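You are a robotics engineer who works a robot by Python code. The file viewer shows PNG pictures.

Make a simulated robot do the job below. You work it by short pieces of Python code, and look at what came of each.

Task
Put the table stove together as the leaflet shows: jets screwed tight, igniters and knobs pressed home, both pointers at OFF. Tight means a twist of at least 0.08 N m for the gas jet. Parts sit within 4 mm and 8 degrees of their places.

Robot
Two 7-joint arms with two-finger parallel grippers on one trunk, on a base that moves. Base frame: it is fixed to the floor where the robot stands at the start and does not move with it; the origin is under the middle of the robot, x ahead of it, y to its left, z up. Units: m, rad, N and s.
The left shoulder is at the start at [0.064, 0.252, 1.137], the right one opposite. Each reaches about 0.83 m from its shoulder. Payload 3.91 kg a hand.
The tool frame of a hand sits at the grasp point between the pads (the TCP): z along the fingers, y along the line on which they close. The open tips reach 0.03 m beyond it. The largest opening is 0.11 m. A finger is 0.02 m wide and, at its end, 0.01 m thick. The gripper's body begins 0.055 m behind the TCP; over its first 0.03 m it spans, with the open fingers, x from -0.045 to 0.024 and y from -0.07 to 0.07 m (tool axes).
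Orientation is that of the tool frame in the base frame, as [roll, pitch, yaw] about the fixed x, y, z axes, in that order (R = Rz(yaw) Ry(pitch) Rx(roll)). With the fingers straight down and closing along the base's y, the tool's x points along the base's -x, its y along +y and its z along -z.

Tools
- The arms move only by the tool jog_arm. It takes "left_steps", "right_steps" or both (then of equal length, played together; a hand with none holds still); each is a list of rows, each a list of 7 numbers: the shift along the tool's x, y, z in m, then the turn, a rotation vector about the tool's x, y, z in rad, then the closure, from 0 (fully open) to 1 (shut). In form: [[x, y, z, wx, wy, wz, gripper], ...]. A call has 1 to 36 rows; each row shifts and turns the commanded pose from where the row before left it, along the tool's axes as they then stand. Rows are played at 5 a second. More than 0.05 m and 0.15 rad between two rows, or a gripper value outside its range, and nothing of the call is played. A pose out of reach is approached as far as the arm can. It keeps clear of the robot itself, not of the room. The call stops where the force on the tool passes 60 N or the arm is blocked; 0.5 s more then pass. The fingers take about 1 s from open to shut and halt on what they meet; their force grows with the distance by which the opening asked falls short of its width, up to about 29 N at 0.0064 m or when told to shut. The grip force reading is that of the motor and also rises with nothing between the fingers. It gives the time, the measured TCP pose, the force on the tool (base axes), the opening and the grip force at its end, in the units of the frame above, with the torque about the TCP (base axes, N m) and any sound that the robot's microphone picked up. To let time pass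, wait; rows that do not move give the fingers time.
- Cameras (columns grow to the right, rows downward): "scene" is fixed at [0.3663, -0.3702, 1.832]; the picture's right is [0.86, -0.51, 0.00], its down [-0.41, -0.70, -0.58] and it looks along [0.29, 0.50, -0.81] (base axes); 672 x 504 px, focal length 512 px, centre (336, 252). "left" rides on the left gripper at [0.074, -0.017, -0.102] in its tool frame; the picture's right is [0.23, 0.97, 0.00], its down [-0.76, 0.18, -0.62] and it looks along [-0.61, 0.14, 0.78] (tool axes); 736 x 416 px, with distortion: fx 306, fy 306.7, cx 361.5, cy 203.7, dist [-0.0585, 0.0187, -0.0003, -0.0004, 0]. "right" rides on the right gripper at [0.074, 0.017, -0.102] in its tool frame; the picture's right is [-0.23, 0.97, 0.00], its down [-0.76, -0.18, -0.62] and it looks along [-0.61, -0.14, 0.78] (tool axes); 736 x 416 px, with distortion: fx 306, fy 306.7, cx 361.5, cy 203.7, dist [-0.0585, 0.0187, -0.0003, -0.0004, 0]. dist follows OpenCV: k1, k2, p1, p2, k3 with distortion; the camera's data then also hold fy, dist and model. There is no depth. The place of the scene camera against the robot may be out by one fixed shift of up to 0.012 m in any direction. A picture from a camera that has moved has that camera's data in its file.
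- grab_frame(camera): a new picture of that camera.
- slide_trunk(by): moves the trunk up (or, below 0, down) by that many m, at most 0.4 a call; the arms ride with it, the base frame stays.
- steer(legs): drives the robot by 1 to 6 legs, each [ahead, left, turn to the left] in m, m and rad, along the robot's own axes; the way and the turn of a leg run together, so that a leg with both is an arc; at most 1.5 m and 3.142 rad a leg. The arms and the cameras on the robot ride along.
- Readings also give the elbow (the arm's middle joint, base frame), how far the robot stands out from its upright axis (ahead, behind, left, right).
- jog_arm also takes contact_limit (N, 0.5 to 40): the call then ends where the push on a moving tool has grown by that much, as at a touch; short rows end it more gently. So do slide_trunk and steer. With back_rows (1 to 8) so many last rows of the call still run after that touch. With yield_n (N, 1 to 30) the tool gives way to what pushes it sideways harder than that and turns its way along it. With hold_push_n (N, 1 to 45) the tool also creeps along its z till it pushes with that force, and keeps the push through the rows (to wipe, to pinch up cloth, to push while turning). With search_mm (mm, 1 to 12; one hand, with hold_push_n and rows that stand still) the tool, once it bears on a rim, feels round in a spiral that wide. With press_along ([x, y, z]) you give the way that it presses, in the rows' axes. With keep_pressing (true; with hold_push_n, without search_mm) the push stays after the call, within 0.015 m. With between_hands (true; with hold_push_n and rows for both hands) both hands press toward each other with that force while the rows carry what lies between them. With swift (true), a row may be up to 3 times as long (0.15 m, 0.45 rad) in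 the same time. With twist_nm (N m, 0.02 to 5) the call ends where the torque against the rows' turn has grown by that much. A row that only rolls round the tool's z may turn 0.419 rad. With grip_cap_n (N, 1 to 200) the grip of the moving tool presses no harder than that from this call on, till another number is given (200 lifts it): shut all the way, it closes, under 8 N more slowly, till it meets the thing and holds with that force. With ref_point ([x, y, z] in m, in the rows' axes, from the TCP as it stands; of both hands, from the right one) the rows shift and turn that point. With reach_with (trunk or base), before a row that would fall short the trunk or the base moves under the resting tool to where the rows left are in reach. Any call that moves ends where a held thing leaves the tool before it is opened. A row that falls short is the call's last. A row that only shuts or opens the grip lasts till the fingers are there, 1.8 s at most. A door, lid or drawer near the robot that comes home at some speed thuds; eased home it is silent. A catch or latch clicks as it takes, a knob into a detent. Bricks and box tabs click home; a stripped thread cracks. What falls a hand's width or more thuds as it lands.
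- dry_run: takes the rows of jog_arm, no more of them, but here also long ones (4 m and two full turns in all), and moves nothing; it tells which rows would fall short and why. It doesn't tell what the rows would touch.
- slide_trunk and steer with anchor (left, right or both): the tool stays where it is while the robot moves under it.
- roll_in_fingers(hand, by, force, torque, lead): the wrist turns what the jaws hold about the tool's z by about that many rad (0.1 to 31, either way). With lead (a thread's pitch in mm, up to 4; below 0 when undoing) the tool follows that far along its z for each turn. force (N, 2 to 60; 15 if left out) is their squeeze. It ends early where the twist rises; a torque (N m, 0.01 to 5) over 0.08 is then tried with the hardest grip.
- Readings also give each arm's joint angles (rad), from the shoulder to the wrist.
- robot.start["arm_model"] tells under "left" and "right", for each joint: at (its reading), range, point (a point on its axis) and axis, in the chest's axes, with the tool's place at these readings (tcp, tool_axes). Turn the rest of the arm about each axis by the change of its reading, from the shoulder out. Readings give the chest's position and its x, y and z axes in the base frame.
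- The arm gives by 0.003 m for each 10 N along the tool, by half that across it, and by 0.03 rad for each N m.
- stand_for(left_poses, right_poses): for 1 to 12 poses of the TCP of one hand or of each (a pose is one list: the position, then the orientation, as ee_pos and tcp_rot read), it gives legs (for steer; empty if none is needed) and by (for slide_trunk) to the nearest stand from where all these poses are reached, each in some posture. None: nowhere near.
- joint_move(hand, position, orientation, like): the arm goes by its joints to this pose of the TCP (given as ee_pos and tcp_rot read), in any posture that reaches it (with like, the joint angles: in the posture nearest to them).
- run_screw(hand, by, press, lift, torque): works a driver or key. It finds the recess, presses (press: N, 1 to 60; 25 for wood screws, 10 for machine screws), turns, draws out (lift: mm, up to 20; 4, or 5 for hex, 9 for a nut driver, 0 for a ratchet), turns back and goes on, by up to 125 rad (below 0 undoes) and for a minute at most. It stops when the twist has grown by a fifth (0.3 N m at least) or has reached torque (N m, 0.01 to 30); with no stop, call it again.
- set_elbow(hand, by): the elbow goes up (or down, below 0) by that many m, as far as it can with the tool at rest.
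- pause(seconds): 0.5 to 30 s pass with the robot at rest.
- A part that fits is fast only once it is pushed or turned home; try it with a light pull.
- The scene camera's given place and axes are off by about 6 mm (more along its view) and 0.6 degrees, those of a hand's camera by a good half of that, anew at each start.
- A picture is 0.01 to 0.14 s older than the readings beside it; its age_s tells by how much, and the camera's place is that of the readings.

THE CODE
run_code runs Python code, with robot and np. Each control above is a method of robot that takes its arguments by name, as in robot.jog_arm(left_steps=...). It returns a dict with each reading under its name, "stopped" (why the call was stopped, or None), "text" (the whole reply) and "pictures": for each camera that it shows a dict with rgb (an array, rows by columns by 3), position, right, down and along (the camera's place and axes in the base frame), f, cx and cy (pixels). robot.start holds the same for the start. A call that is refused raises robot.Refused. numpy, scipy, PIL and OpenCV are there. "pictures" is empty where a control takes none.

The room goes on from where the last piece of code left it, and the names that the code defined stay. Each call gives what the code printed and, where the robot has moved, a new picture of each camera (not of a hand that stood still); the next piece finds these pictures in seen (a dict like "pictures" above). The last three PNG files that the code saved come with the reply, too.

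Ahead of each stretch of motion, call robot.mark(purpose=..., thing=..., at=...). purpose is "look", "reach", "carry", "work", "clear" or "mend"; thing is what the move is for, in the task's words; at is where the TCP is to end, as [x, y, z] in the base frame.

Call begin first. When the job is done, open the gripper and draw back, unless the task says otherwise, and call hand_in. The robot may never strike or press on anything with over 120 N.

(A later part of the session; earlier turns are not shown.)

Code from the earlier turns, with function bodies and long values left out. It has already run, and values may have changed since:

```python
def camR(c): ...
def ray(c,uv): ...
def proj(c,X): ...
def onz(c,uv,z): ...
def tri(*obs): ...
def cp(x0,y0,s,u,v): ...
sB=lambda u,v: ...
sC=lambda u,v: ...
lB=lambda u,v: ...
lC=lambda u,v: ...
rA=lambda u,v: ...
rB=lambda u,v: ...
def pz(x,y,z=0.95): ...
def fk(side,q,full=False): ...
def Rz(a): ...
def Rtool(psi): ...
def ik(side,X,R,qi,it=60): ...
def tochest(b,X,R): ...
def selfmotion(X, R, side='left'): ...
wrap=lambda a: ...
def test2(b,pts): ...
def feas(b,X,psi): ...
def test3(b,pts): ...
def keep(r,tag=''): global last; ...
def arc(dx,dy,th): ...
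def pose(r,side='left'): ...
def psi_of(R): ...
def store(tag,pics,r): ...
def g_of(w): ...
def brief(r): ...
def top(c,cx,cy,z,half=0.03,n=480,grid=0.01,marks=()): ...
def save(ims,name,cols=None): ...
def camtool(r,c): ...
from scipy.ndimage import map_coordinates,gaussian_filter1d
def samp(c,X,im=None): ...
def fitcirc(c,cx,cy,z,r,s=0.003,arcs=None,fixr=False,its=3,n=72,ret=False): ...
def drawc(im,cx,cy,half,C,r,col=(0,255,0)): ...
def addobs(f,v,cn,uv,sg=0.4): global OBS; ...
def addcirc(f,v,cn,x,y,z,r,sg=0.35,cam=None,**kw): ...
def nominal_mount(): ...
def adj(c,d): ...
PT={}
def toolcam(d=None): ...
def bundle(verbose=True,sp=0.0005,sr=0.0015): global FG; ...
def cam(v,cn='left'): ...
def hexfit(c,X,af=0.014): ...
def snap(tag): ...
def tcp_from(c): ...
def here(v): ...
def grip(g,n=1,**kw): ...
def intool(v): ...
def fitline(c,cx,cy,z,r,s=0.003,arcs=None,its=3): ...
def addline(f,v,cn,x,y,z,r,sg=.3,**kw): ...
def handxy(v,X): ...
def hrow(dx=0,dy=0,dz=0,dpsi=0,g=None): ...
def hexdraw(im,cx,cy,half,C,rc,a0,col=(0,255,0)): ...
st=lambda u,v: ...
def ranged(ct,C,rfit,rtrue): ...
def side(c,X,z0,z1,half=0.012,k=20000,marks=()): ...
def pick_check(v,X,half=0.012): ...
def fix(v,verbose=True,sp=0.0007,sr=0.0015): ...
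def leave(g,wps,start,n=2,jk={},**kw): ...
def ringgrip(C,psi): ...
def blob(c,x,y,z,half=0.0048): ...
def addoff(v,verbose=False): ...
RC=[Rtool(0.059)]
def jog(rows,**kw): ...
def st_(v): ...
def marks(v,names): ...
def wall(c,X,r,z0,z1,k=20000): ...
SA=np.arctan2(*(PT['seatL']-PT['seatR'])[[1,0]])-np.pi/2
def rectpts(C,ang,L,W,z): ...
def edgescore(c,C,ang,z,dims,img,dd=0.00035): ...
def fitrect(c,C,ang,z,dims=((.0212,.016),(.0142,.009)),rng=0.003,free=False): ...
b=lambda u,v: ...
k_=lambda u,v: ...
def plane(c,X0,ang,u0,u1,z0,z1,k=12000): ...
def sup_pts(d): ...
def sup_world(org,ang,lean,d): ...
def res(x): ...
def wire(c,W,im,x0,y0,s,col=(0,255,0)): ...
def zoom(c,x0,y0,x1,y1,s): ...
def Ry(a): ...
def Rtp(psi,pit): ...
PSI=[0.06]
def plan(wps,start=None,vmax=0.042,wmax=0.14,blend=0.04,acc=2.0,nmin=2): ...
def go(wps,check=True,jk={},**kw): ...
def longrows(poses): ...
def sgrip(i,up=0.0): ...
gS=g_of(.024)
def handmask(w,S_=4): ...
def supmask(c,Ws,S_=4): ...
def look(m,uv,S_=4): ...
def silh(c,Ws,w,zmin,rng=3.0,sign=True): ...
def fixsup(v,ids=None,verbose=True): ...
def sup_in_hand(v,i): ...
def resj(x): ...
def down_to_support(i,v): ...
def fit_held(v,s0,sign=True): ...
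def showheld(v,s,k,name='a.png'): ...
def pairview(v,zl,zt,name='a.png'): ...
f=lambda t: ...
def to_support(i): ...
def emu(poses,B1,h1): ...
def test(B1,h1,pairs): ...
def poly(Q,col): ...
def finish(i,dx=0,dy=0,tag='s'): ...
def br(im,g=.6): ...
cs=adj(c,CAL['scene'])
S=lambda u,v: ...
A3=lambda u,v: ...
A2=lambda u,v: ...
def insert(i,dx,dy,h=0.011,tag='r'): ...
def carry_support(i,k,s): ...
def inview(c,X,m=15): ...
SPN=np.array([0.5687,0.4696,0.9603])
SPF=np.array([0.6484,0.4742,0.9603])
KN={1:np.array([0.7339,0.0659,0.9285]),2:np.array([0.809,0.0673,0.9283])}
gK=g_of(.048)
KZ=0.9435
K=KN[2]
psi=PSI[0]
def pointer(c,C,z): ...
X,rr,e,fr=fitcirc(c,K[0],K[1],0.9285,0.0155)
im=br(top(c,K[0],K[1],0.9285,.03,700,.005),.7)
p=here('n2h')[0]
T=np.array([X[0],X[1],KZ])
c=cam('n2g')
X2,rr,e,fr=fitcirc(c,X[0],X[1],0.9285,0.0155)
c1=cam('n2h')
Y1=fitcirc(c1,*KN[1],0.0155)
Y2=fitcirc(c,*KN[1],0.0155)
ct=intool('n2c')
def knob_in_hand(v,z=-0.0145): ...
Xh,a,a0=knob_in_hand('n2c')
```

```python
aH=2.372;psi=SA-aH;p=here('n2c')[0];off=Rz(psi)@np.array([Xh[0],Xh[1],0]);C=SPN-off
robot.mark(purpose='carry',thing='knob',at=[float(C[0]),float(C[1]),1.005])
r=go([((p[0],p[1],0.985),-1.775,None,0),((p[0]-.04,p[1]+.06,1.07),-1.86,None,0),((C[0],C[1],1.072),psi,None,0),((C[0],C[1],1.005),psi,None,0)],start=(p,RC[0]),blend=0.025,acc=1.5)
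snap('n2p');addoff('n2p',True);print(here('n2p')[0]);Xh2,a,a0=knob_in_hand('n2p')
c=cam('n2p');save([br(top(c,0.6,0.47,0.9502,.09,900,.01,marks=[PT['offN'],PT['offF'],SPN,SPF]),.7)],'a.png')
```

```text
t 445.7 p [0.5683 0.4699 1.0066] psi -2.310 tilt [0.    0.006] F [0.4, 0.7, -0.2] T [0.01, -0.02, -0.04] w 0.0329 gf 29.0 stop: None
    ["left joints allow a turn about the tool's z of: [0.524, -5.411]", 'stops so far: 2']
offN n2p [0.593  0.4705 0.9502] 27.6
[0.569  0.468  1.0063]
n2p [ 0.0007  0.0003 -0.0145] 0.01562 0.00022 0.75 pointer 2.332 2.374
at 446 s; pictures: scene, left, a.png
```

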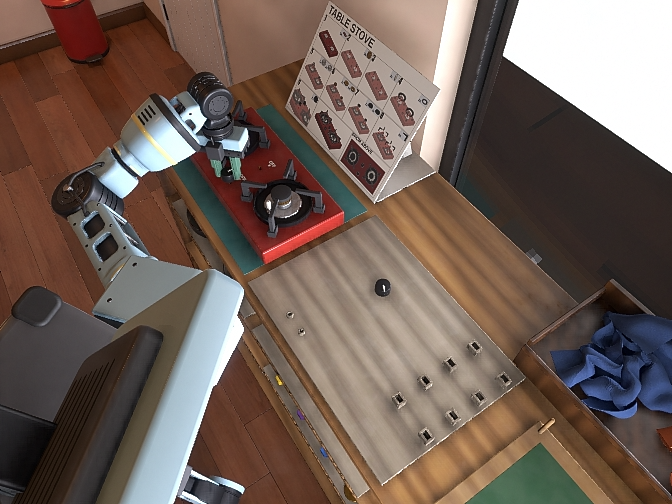

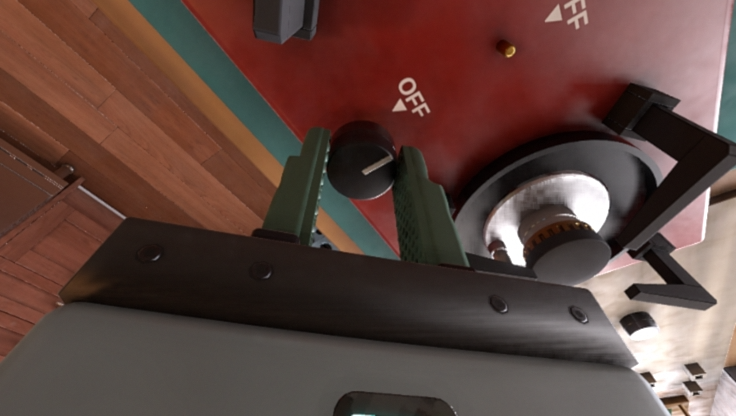

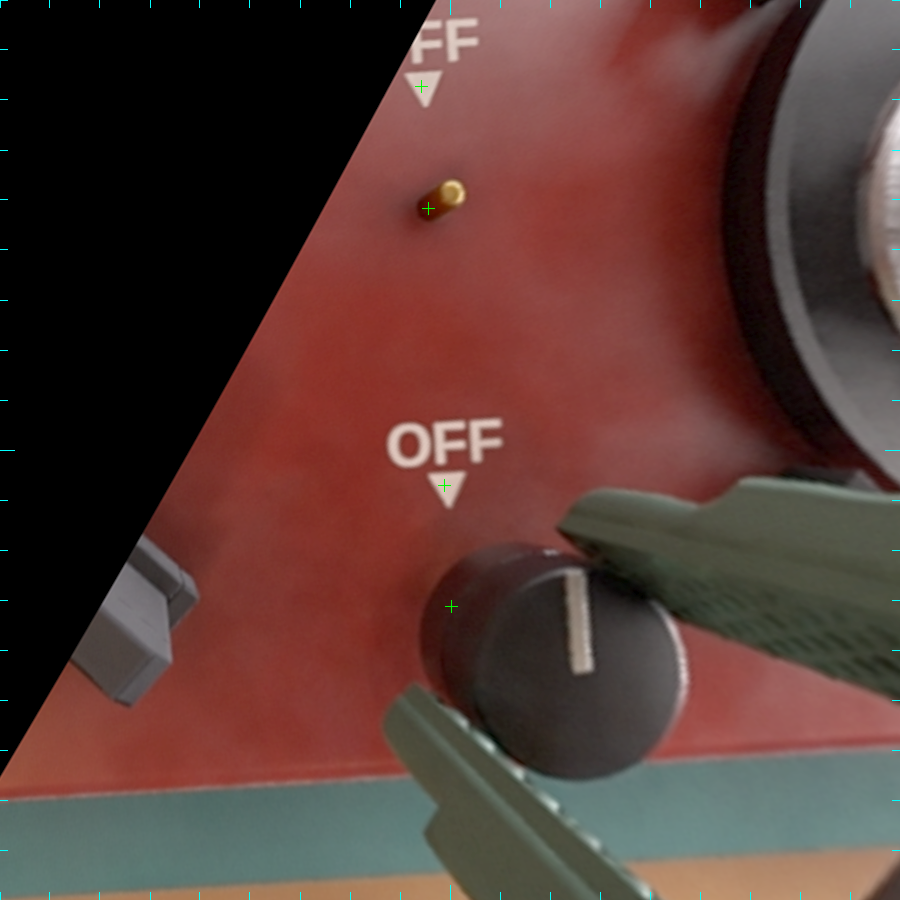

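```python
PT['spF']=SPF;PT['spN']=SPN
c=cam('n2p');Xs,rr,e,fr=fitcirc(c,SPF[0],SPF[1]-.0003,0.9603,0.0027,s=0.0012);print(Xs,rr,e,fr)
addobs('spF','n2p','left',proj(c,Xs),.5)
print(blob(c,*PT['offF']))
save([br(top(c,SPF[0],SPF[1],0.9603,.008,480,.001,marks=[Xs]),.7),br(top(c,*PT['offF'],.008,480,.001),.7),br(top(c,*PT['offN'],.008,480,.001),.7)],'a.png')
fix('n2p');print(handxy('n2p',SPN),Xh,Xh2)
```

```text
[0.6485 0.4735 0.9603] 0.002278519893512313 4.3306798487562645e-05 1.0
None
fix n2p 2 [-0.0003 -0.0004 -0.0001  0.0003 -0.0001 -0.0002] cost 0.3 tcp [0.569  0.4685 1.0061]
[-0.0008 -0.0008 -0.0458] [ 0.0008 -0.     -0.0145] [ 0.0007  0.0003 -0.0145]
at 446 s; pictures: a.png
```

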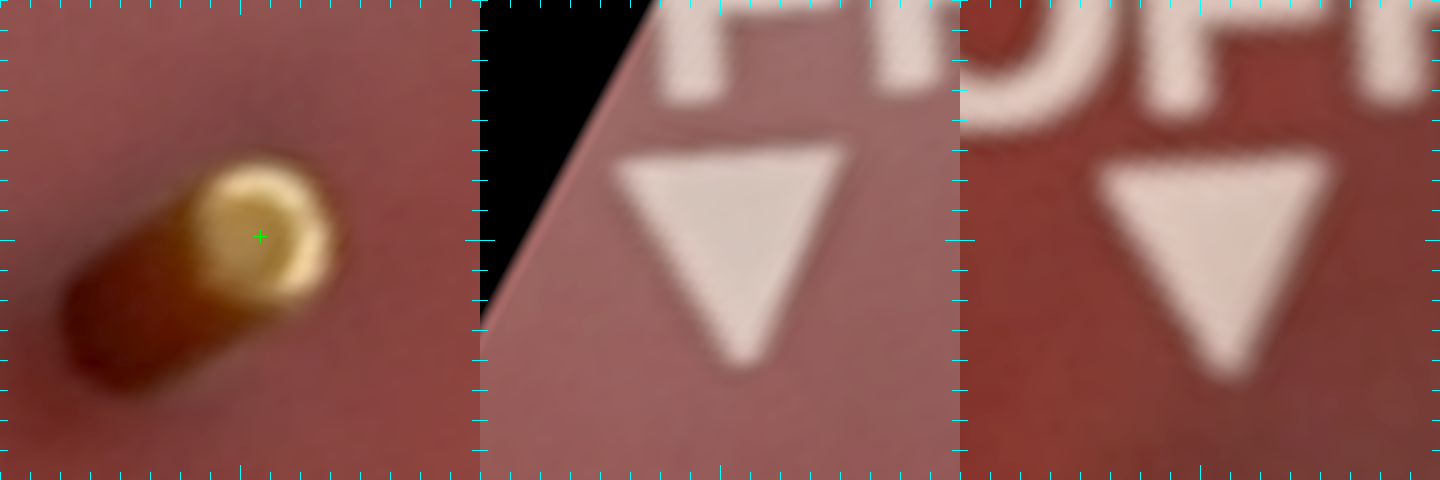

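```python
robot.mark(purpose='carry',thing='knob',at=[0.5692,0.4701,0.986])
rows=[hrow(-.0006,-.0004,-.003),hrow(-.0004,-.0002,-.003)]+[hrow(0,0,-.003) for _ in range(6)]
r=jog(rows,contact_limit=4)
snap('n2t');addoff('n2t',True);c=cam('n2t');Xs,rr,e,fr=fitcirc(c,SPF[0],SPF[1],0.9603,0.0024,s=0.0015);print(Xs,rr,fr)
addobs('spF','n2t','left',proj(c,Xs),.5);fix('n2t');print(handxy('n2t',SPN));knob_in_hand('n2t')
```

```text
t 447.9 p [0.5689 0.4699 0.986 ] psi -2.310 tilt [-0.001  0.005] F [0.5, -0.8, -1.9] T [-0.03, -0.02, -0.01] w 0.0329 gf 28.6 stop: stopped in row 8 (left hand): the force on the tool changed by as much as was asked; the commanded pose now lies on the row's line, as far along as the tool got
    ["left joints allow a turn about the tool's z of: [0.524, -5.411]", 'heard: snap', 'stops so far: 2', "stopped in row 8 (left hand): the force on the tool changed by as much as was asked; the commanded pose now lies on the row's line, as far along as the tool got"]
offF n2t [0.6726 0.4755 0.9502] 28.0
offN n2t [0.593  0.4709 0.9502] 25.3
[0.6481 0.4739 0.9603] 0.0022413313942743892 1.0
fix n2t 3 [-0.0001 -0.0001 -0.0003  0.     -0.0001 -0.    ] cost 0.9 tcp [0.5693 0.4709 0.9859]
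[ 0.0013  0.0006 -0.0256]
n2t [ 0.0007  0.0004 -0.0145] 0.01562 0.00016 0.82 pointer 2.338 2.39
at 448 s; pictures: scene, left
```

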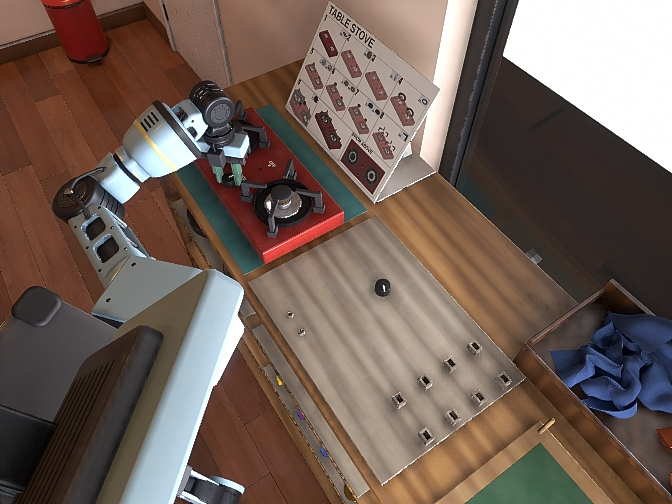

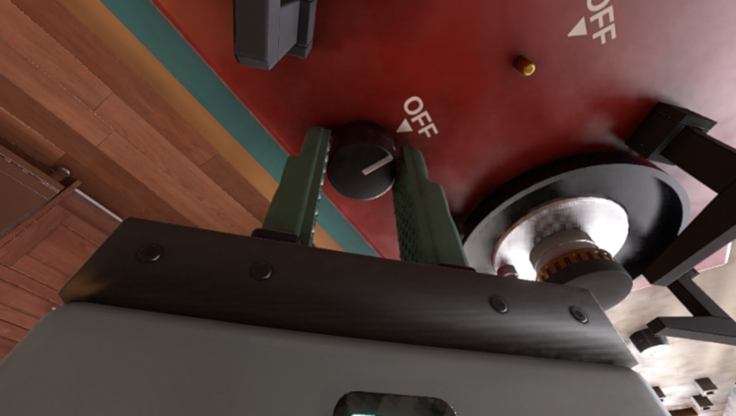

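```python
robot.mark(purpose='work',thing='knob',at=[0.569,0.470,0.988])
r=jog([hrow(0,0,.001),hrow(0,0,.0008),hrow(),hrow()],contact_limit=6)
snap('n2u');addoff('n2u');fix('n2u');knob_in_hand('n2u');print(r['text'][:420])
```

```text
t 448.9 p [0.5689 0.4699 0.986 ] psi -2.310 tilt [0.001 0.004] F [3.1, -0.5, -5.6] T [0.02, -0.04, -0.02] w 0.0329 gf 29.1 stop: None
    ["left joints allow a turn about the tool's z of: [0.524, -5.411]", 'stops so far: 2']
fix n2u 2 [-0.0001 -0.     -0.0002  0.0001 -0.      0.    ] cost 0.1 tcp [0.5691 0.4709 0.9859]
n2u [ 0.0007  0.0004 -0.0145] 0.01561 0.00022 0.77 pointer 2.344 2.385
time_s: 448.9
left_ee_pos: [0.5689, 0.4699, 0.986]
left_tcp_rot: [-3.138, 0.002, 0.832]
left_ft_force: [3.1, -0.5, -5.6]
left_mean force: [3.26, -0.02, -5.15]
left_ft_torque: [0.02, -0.04, -0.02]
left_gripper_width: 0.0329
left_grasp_force: 29.1
left_joint angles: [-0.915, 0.45, 1.768, 1.759, 1.452, -1.876, -2.407]
left_elbow: [0.2805, 0.4134, 1.09]
right_ee_pos: [0.1895, -0.4097, 1.1279]
right_tcp_rot: [-3.141, 0.0,
at 449 s; pictures: scene
```

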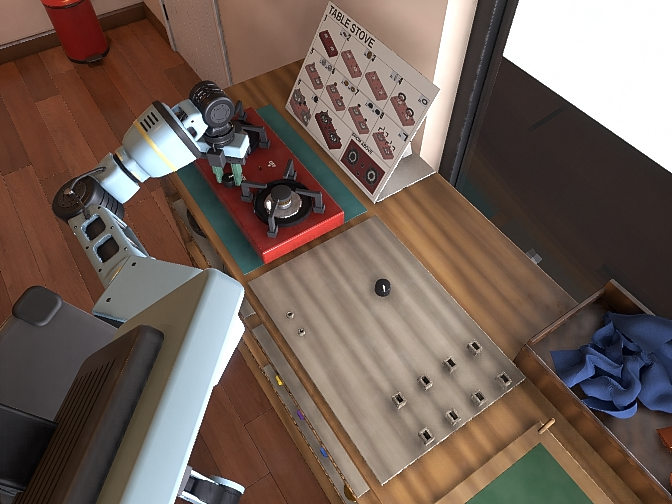

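```python
p,R=pose(last)
robot.mark(purpose='clear',thing='knob',at=[float(p[0]),float(p[1]),1.06])
r=jog([hrow(g=gK)])
p,R=pose(last);K=np.array([0.7341,0.0663]);psi=PSI[0]
robot.mark(purpose='reach',thing='knob',at=[float(K[0]),float(K[1]),0.982])
r=go([((p[0],p[1],1.062),psi,None,0),((p[0]+.02,p[1]-.05,1.07),psi+.1,None,0),((K[0]-.02,K[1]+.08,1.062),-1.48,None,0),((K[0],K[1],1.015),-1.35,None,0),((K[0],K[1],0.982),-1.35,gK,0)],start=(p,RC[0]),blend=0.025,acc=1.5)
snap('n1h');print(here('n1h')[0])
c=cam('n1h');X,rr,e,fr=fitcirc(c,K[0],K[1],0.9285,0.0153);print(X,rr,e,fr,pointer(c,X,0.929))
```

```text
t 449.9 p [0.5695 0.4701 0.9855] psi -2.310 tilt [0.001 0.004] F [-0.2, 1.2, 0.3] T [-0.02, -0.02, -0.02] w 0.0477 gf 0.0 stop: None
    ["left joints allow a turn about the tool's z of: [0.524, -5.411]", 'stops so far: 2']
t 453.4 p [0.7337 0.0672 0.9862] psi -1.350 tilt [ 0.001 -0.003] F [-0.4, 0.1, 0.1] T [0.01, -0.01, 0.01] w 0.0477 gf 0.0 stop: None
    ["left joints allow a turn about the tool's z of: [2.618, -3.142]", 'stops so far: 2']
[0.7345 0.067  0.9861]
[0.7342 0.0672 0.9285] 0.015141926533228467 8.608105563084282e-05 0.8472222222222222 -1.9397149081280691
at 453 s; pictures: scene, left
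```

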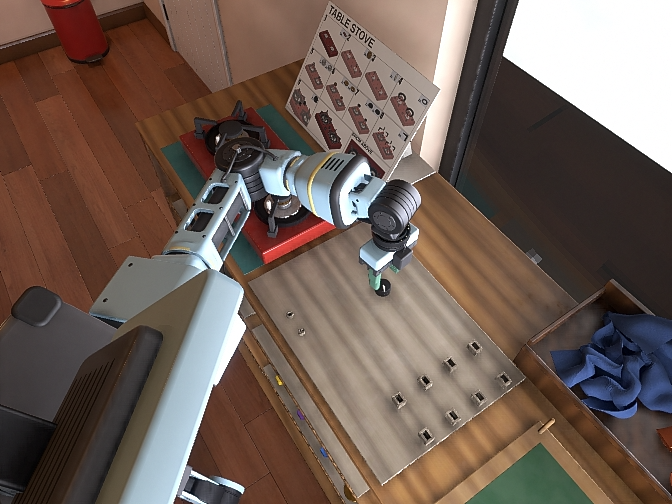

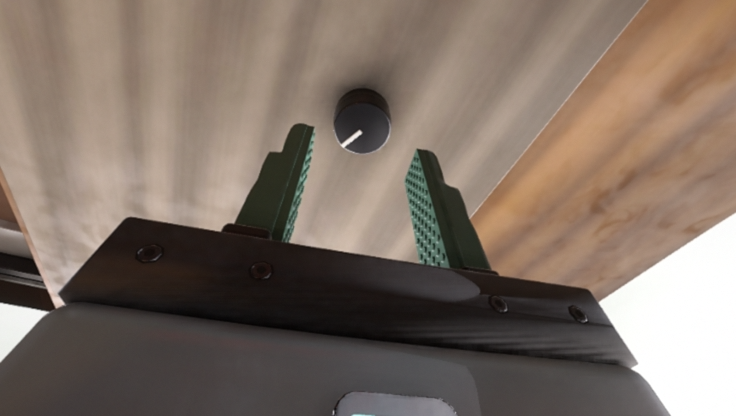

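```python
p=here('n1h')[0];T=np.array([X[0],X[1],KZ]);T[:2]-=.2*(T[:2]-p[:2])
robot.mark(purpose='reach',thing='knob',at=[float(t) for t in T])
r=go([((T[0],T[1],0.962),-1.35,None,0),(T,-1.35,None,0)],start=(p,RC[0]),vmax=0.016)
snap('n1g');zt=0.9285-(here('n1g')[0][2]+r['left_ee_pos'][2])/2;print(here('n1g')[0],zt)
Xh,a,a0=knob_in_hand('n1g',zt)
```

```text
t 454.7 p [0.7313 0.0689 0.9428] psi -1.350 tilt [-0.001 -0.003] F [0.3, 0.1, -0.9] T [0.01, 0.02, 0.0] w 0.0477 gf 0.0 stop: None
    ["left joints allow a turn about the tool's z of: [2.618, -3.142]", 'stops so far: 2']
[0.7325 0.0687 0.9428] -0.01431614960784755
n1g [ 0.0018  0.0012 -0.0143] 0.01518 0.00011 0.89 pointer -0.583 -0.645
at 455 s; pictures: scene, left
```

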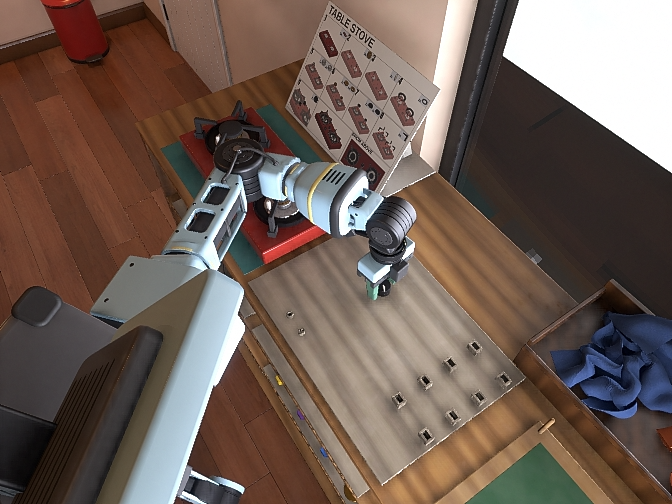

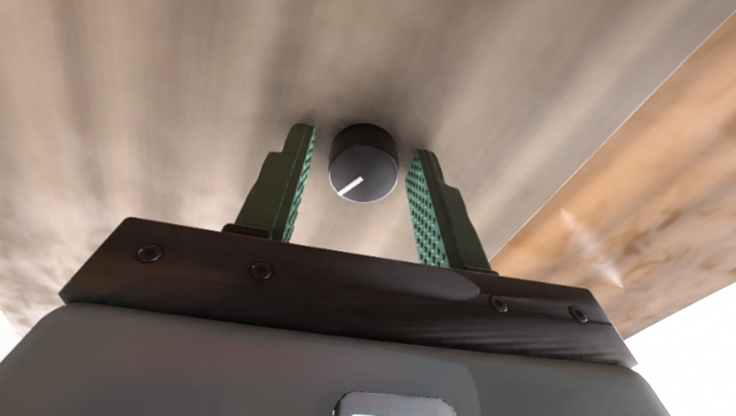

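```python
r=jog([hrow(.001,.0007),hrow(g=1.0)]);snap('n1c');zt=0.9285-(here('n1c')[0][2]+r['left_ee_pos'][2])/2;print(here('n1c')[0],zt)
Xh,a,a0=knob_in_hand('n1c',zt);ct=intool('n1c')
save([br(top(ct,0,0,zt,.03,700,.005),.7)],'b.png')
```

```text
t 455.5 p [0.7331 0.068  0.9425] psi -1.350 tilt [-0.001 -0.003] F [-0.1, 0.6, 0.0] T [-0.02, -0.01, 0.0] w 0.0331 gf 28.8 stop: None
    ["left joints allow a turn about the tool's z of: [2.618, -3.142]", 'stops so far: 2']
[0.7318 0.0673 0.9435] -0.01451573567476927
n1c [ 0.0006  0.     -0.0145] 0.01529 9e-05 0.89 pointer -0.569 -0.648
at 456 s; pictures: scene, left, b.png
```

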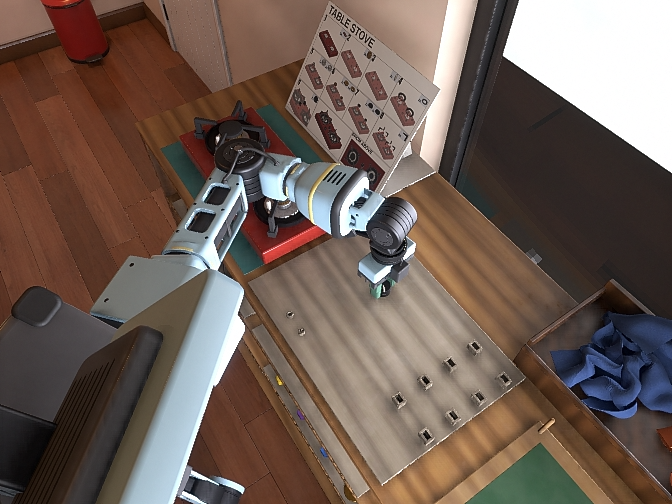

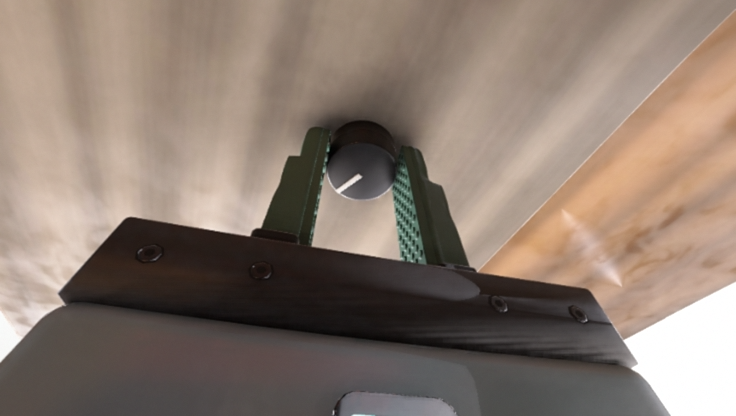

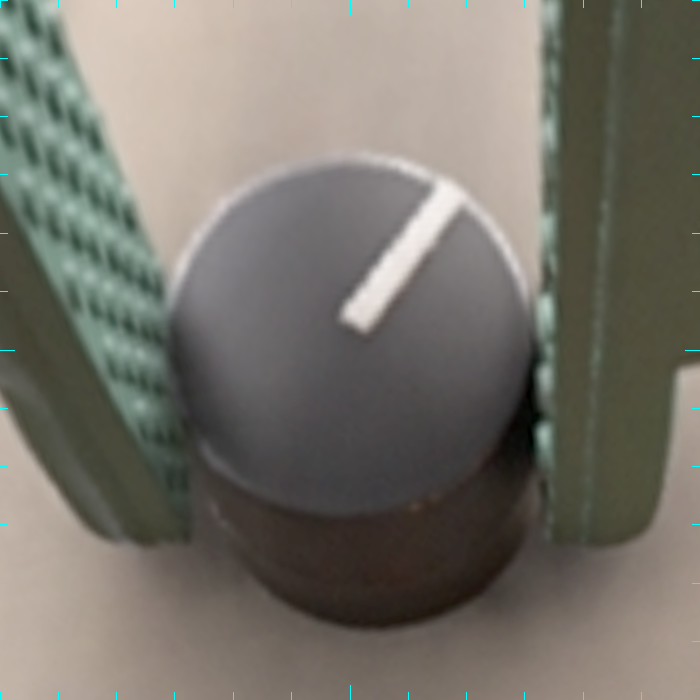

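```python
aH=-0.64;psi=SA-aH;p=here('n1c')[0];off=Rz(psi)@np.array([0.0009,0.0001,0]);C=SPF-off
robot.mark(purpose='carry',thing='knob',at=[float(C[0]),float(C[1]),1.005])
r=go([((p[0],p[1],0.985),-1.35,None,0),((p[0]-.015,p[1]+.07,1.07),-0.95,None,0),((C[0],C[1],1.072),psi,None,0),((C[0],C[1],1.005),psi,None,0)],start=(p,RC[0]),blend=0.025,acc=1.5,wmax=0.145)
snap('n1p');addoff('n1p',True);print(here('n1p')[0]);Xh2,a,a0=knob_in_hand('n1p')
c=cam('n1p');save([br(top(c,0.62,0.48,0.9502,.09,900,.01,marks=[PT['offN'],PT['offF'],SPN,SPF]),.7)],'a.png')
```

```text
t 459.6 p [0.6513 0.4738 1.0047] psi 0.694 tilt [ 0.004 -0.002] F [-0.1, -0.5, 0.0] T [0.05, 0.0, -0.02] w 0.0331 gf 29.5 stop: None
    ["left joints allow a turn about the tool's z of: [3.491, -2.443]", 'stops so far: 2']
offN n1p [0.5927 0.4717 0.9502] 25.8
[0.6509 0.4732 1.0038]
n1p [ 0.001   0.0001 -0.0145] 0.0153 0.0001 0.91 pointer -0.652 -0.615
at 460 s; pictures: scene, left, a.png
```

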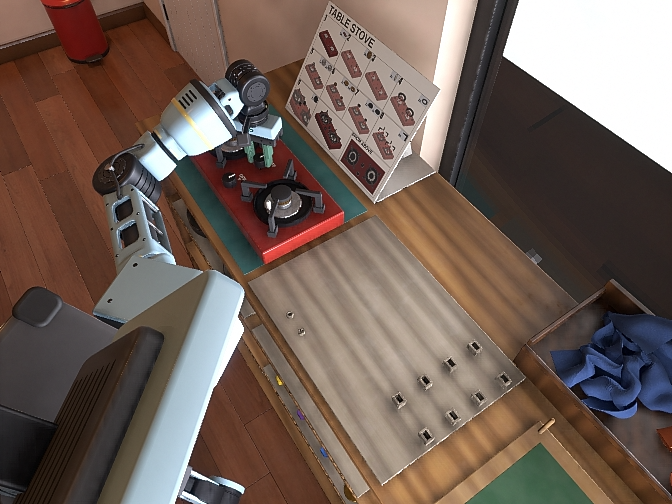

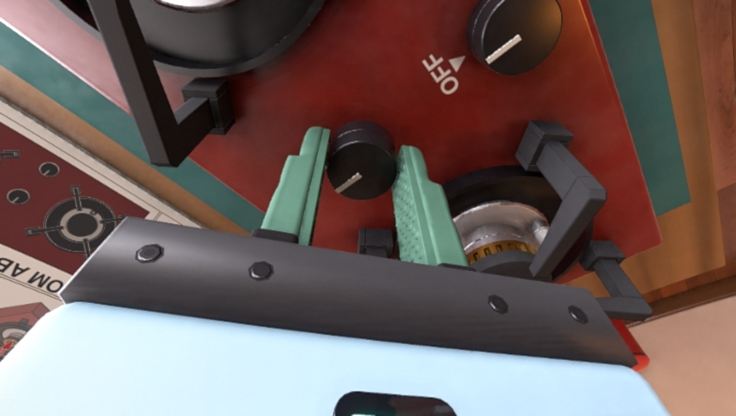

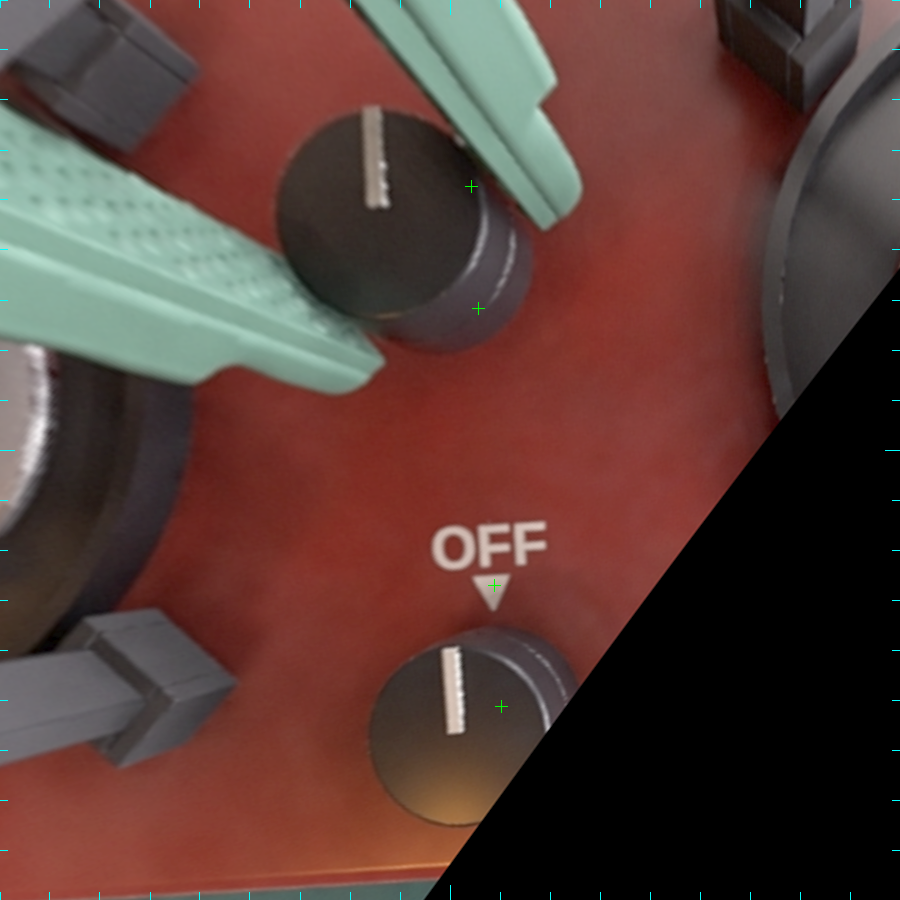

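```python
c=cam('n1p');Xk,rr,e,fr=fitcirc(c,SPN[0],SPN[1],0.9714,0.0153,arcs=[(-40,200)]);print(Xk,rr,e,fr)
fix('n1p');print(handxy('n1p',SPF))
PT['knN']=np.array([SPN[0],SPN[1],0.9714]);addobs('knN','n1p','left',proj(c,Xk),.8);fix('n1p');print(handxy('n1p',SPF),Xh2)
```

```text
[0.5685 0.47   0.9714] 0.015137529961396091 0.00010028250911685473 0.9375
fix n1p 1 [-0.0004 -0.0003 -0.      0.0002 -0.0003 -0.0002] cost 0.3 tcp [0.6511 0.4727 1.0036]
[-0.0014  0.0028 -0.0433]
fix n1p 2 [-0.0004 -0.0002 -0.0001  0.0002 -0.0003 -0.0001] cost 0.4 tcp [0.6511 0.4727 1.0037]
[-0.0014  0.0028 -0.0434] [ 0.001   0.0001 -0.0145]
at 460 s; pictures: none, as the robot has not moved
```

```python
robot.mark(purpose='carry',thing='knob',at=[0.6477,0.4736,0.986])
rows=[hrow(-.0011,.0013,-.002),hrow(-.0007,.0008,-.002)]+[hrow(0,0,-.003) for _ in range(6)]
r=jog(rows,contact_limit=4)
snap('n1t');addoff('n1t',True);c=cam('n1t');Xk,rr,e,fr=fitcirc(c,SPN[0],SPN[1],0.9714,0.0153,arcs=[(-40,200)]);print(Xk,rr,fr)
addobs('knN','n1t','left',proj(c,Xk),.8);fix('n1t');print(handxy('n1t',SPF));knob_in_hand('n1t')
```

```text
t 461.9 p [0.6482 0.4732 0.9839] psi 0.694 tilt [ 0.005 -0.001] F [-0.4, 0.9, -1.3] T [0.0, 0.01, 0.02] w 0.0331 gf 29.4 stop: stopped in row 8 (left hand): the force on the tool changed by as much as was asked; the commanded pose now lies on the row's line, as far along as the tool got
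    ["left joints allow a turn about the tool's z of: [3.491, -2.443]", 'heard: snap', 'stops so far: 2', "stopped in row 8 (left hand): the force on the tool changed by as much as was asked; the commanded pose now lies on the row's line, as far along as the tool got"]
offN n1t [0.5935 0.4704 0.9502] 25.8
[0.5694 0.4686 0.9714] 0.01515272893292129 0.9583333333333334
fix n1t 2 [ 0.0007  0.0003 -0.0002 -0.      0.0003  0.0003] cost 1.0 tcp [0.6474 0.4735 0.9846]
[ 0.0011 -0.0001 -0.0243]
n1t [ 0.001   0.0001 -0.0145] 0.01527 0.0001 0.86 pointer -0.67 -0.7
at 462 s; pictures: scene, left
```

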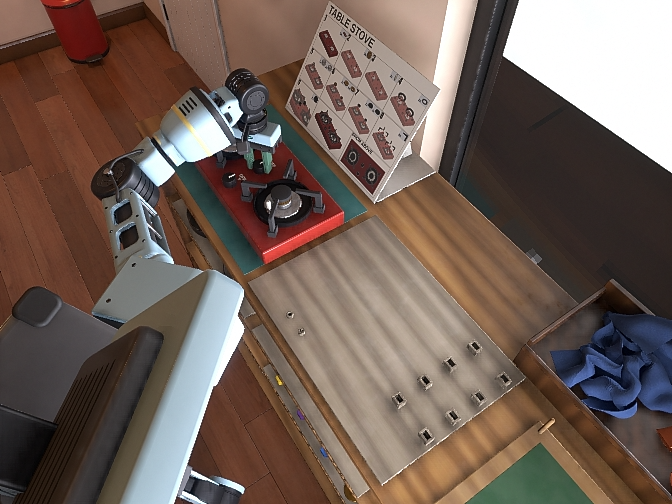

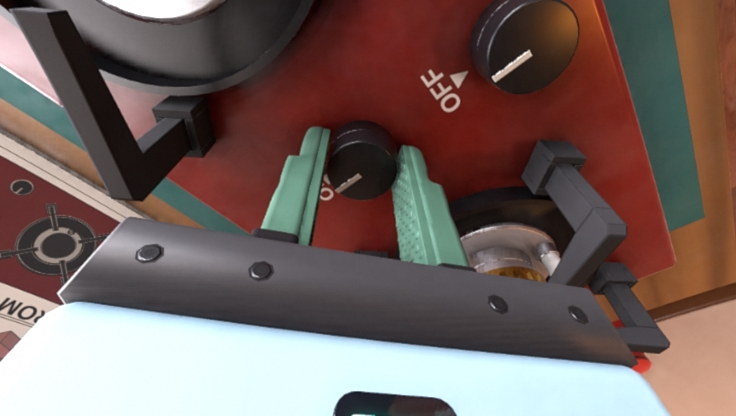

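```python
robot.mark(purpose='work',thing='knob',at=[0.6478,0.4735,0.986])
r=jog([hrow(0,0,.001),hrow(0,0,.0008),hrow(),hrow()],contact_limit=6)
snap('n1u');addoff('n1u');fix('n1u');knob_in_hand('n1u');print(r['text'][:260])
ct=intool('n1u');save([br(top(ct,0,0,-.0145,.03,700,.005),.7)],'b.png')
```

```text
t 462.8 p [0.6482 0.4732 0.9839] psi 0.694 tilt [ 0.005 -0.001] F [-1.7, 3.0, -6.4] T [0.04, 0.0, -0.01] w 0.0331 gf 29.5 stop: None
    ["left joints allow a turn about the tool's z of: [3.491, -2.443]", 'stops so far: 2']
fix n1u 1 [ 0.0007  0.0003 -0.0001 -0.0001  0.0004  0.0002] cost 0.7 tcp [0.6474 0.4735 0.9845]
n1u [ 0.001   0.0001 -0.0145] 0.01528 8e-05 0.84 pointer -0.653 -0.669
time_s: 462.8
left_ee_pos: [0.6482, 0.4732, 0.9839]
left_tcp_rot: [3.138, 0.004, -2.448]
left_ft_force: [-1.7, 3.0, -6.4]
left_mean force: [-2.18, 2.82, -6.59]
left_ft_torque: [0.04, 0.0, -0.01]
left_gripper_width: 0.0331
left_grasp_force: 29.5
left_joint angl
at 463 s; pictures: scene, b.png
```

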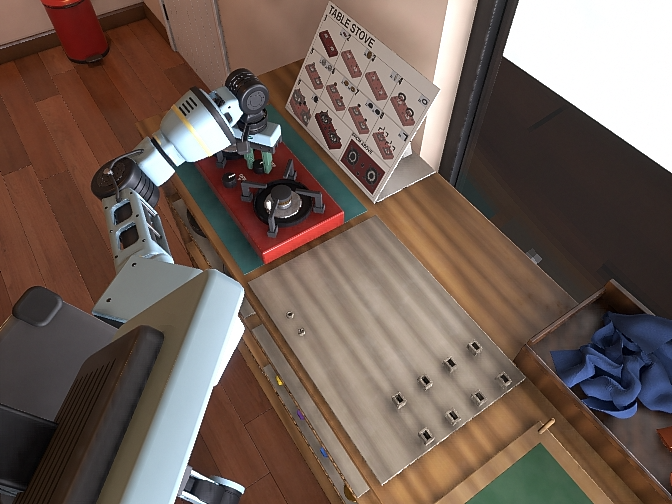

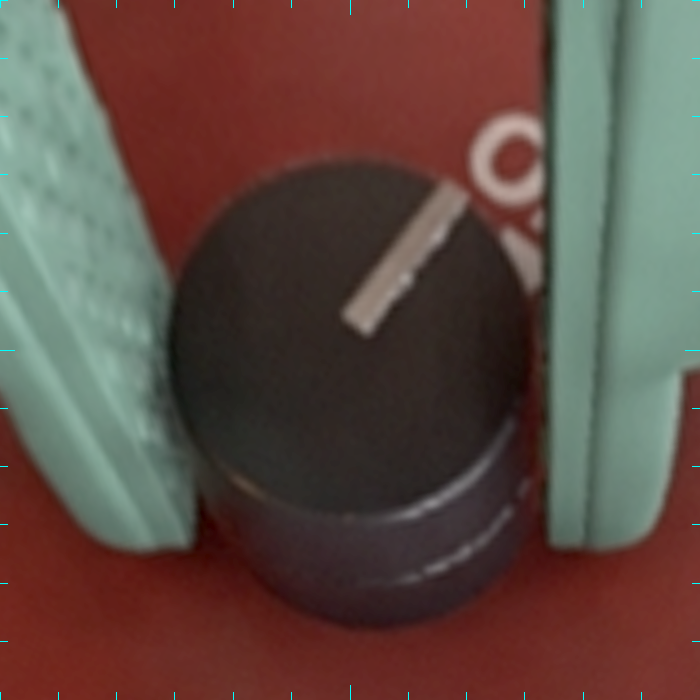

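```python
robot.mark(purpose='clear',thing='knob',at=[0.53,0.47,1.18])
r=jog([hrow(g=gK)])
p,R=pose(last);psi=PSI[0]
r=go([((p[0],p[1],1.07),psi,gK,0),((0.53,0.47,1.18),0.15,0.0,0)],start=(p,RC[0]),blend=0.025,acc=1.5)
snap('end');addoff('end',True);fix('end')
c=cam('end')
save([br(top(c,0.64,0.474,0.9714,.07,900,.01,marks=[SPN,SPF]),.7)],'a.png')
save([br(zoom(c,60,0,700,300,3),.75)],'b.png')
cs=robot.grab_frame(camera='scene')['pictures']['scene']
save([br(zoom(cs,160,80,380,280,5),.8)],'c.png')
```

```text
t 464.2 p [0.6483 0.4731 0.9839] psi 0.694 tilt [ 0.004 -0.002] F [-0.6, 0.8, 0.3] T [0.01, -0.01, -0.02] w 0.0481 gf 0.1 stop: None
    ["left joints allow a turn about the tool's z of: [3.491, -2.443]", 'stops so far: 2']
DRY: left hand would fall short: row 5, 6, 7, 8 (row 5: joint 1, 6 at its end (1 is at the shoulder); short by 0.039 m and 0.122 rad; another posture of the arm reaches the last pose; with reach_with the robot looks for a place from which the rows are in reach)
Traceback (most recent call last):
  File "code163", line 4, in <module>
    r=go([((p[0],p[1],1.07),psi,gK,0),((0.53,0.47,1.18),0.15,0.0,0)],start=(p,RC[0]),blend=0.025,acc=1.5)
  File "code94", line 40, in go
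    print('DRY:',d['text']);raise RuntimeError('dry run')
                            ^^^^^^^^^^^^^^^^^^^^^^^^^^^^^
RuntimeError: dry run
at 464 s; pictures: scene, left
```

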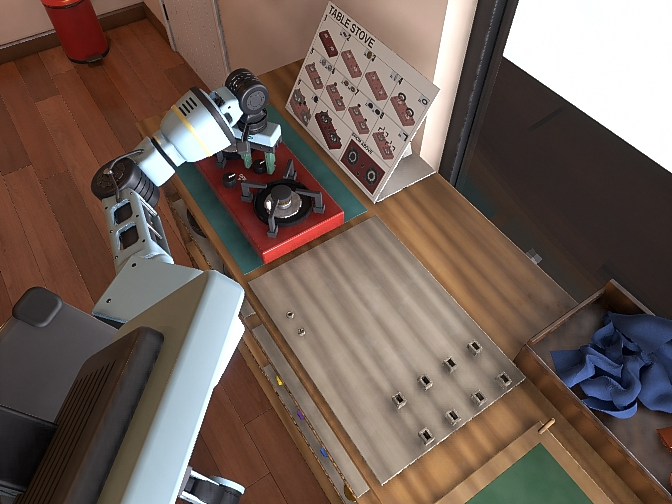

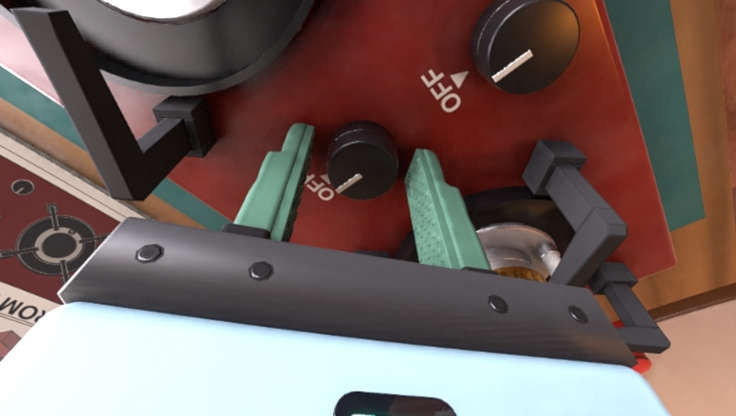

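```python
p,R=pose(last);psi=PSI[0]
for E,ps,pit in [((0.53,0.47,1.11),0.4,0),((0.53,0.47,1.14),0.4,-.25),((0.53,0.47,1.14),0.4,.25),((0.53,0.50,1.17),0.5,-.35),((0.53,0.50,1.17),0.5,.35),((0.55,0.47,1.12),0.69,0),((0.55,0.55,1.13),0.3,0)]:
    rows=plan([((p[0],p[1],1.07),psi,gK,0),(E,ps,0.0,pit)],start=(p,RC[0]),blend=0.025,acc=1.5)
    print(E,ps,pit,np.round(Rtp(ps,pit)[:,2],2),len(rows),robot.dry_run(left_steps=rows)['text'][:130])
```

```text
(0.53, 0.47, 1.11) 0.4 0 [ 0.  0. -1.] 7 every row is in reach
(0.53, 0.47, 1.14) 0.4 -0.25 [ 0.23  0.1  -0.97] 7 every row is in reach
(0.53, 0.47, 1.14) 0.4 0.25 [-0.23 -0.1  -0.97] 7 left hand would fall short: row 4, 5, 6, 7 (row 4: joint 1, 6 at its end (1 is at the shoulder); short by 0.026 m and 0.07 rad; an
(0.53, 0.5, 1.17) 0.5 -0.35 [ 0.3   0.16 -0.94] 8 every row is in reach
(0.53, 0.5, 1.17) 0.5 0.35 [-0.3  -0.16 -0.94] 8 left hand would fall short: row 4, 5, 6, 7, 8 (row 4: joint 1, 6 at its end (1 is at the shoulder); short by 0.021 m and 0.052 rad
(0.55, 0.47, 1.12) 0.69 0 [ 0.  0. -1.] 7 left hand would fall short: row 6 (row 6: joint 1, 6 at its end (1 is at the shoulder); short by 0.022 m and 0.0 rad; another post
(0.55, 0.55, 1.13) 0.3 0 [ 0.  0. -1.] 7 left hand would fall short: row 5, 6 (row 5: joint 1, 6 at its end (1 is at the shoulder); short by 0.027 m and 0.07 rad; another
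at 464 s; pictures: scene
```

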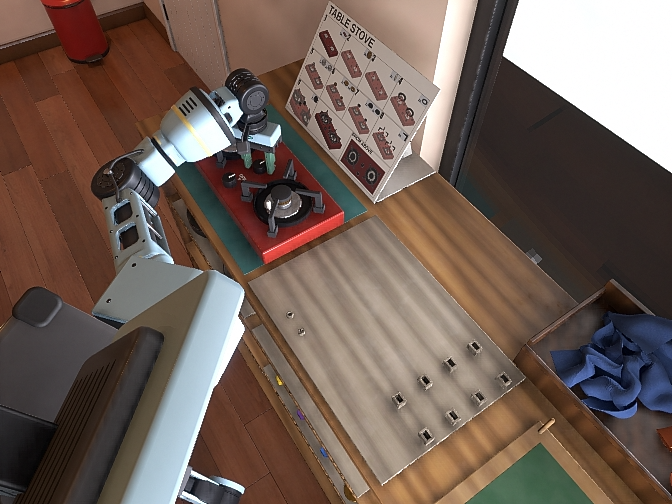

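```python
ok=None
for E,ps,pit in [((0.48,0.46,1.14),0.2,-.15),((0.48,0.46,1.14),0.2,-.25),((0.50,0.47,1.13),0.3,-.2),((0.53,0.47,1.11),0.4,0)]:
    w=[((p[0],p[1],1.07),psi,gK,0),(E,ps,0.0,pit)]
    t=robot.dry_run(left_steps=plan(w,start=(p,RC[0]),blend=0.025,acc=1.5))['text'];print(E,t[:100])
    if 'every row is in reach' in t: ok=w;break
robot.mark(purpose='clear',thing='knob',at=list(ok[-1][0]))
r=go(ok,start=(p,RC[0]),blend=0.025,acc=1.5)
snap('end');addoff('end',True)
c=cam('end')
save([br(top(c,0.62,0.474,0.9714,.075,900,.01,marks=[SPN,SPF]),.7)],'a.png')
save([br(zoom(c,60,0,700,300,3),.75)],'b.png')
cs=robot.grab_frame(camera='scene')['pictures']['scene']
save([br(zoom(cs,160,80,380,280,5),.8)],'c.png')
```

```text
(0.48, 0.46, 1.14) every row is in reach
t 466.3 p [0.4797 0.461  1.1444] psi 0.199 tilt [ 0.031 -0.15 ] F [0.3, 0.4, 0.4] T [0.03, -0.03, 0.01] w 0.1102 gf 0.0 stop: None
    ["left joints allow a turn about the tool's z of: [2.967, -2.793]", 'stops so far: 2']
offF end [0.6736 0.4779 0.9502] 25.7
offN end [0.5934 0.4735 0.9502] 26.6
at 466 s; pictures: scene, left, a.png, b.png, c.png
```

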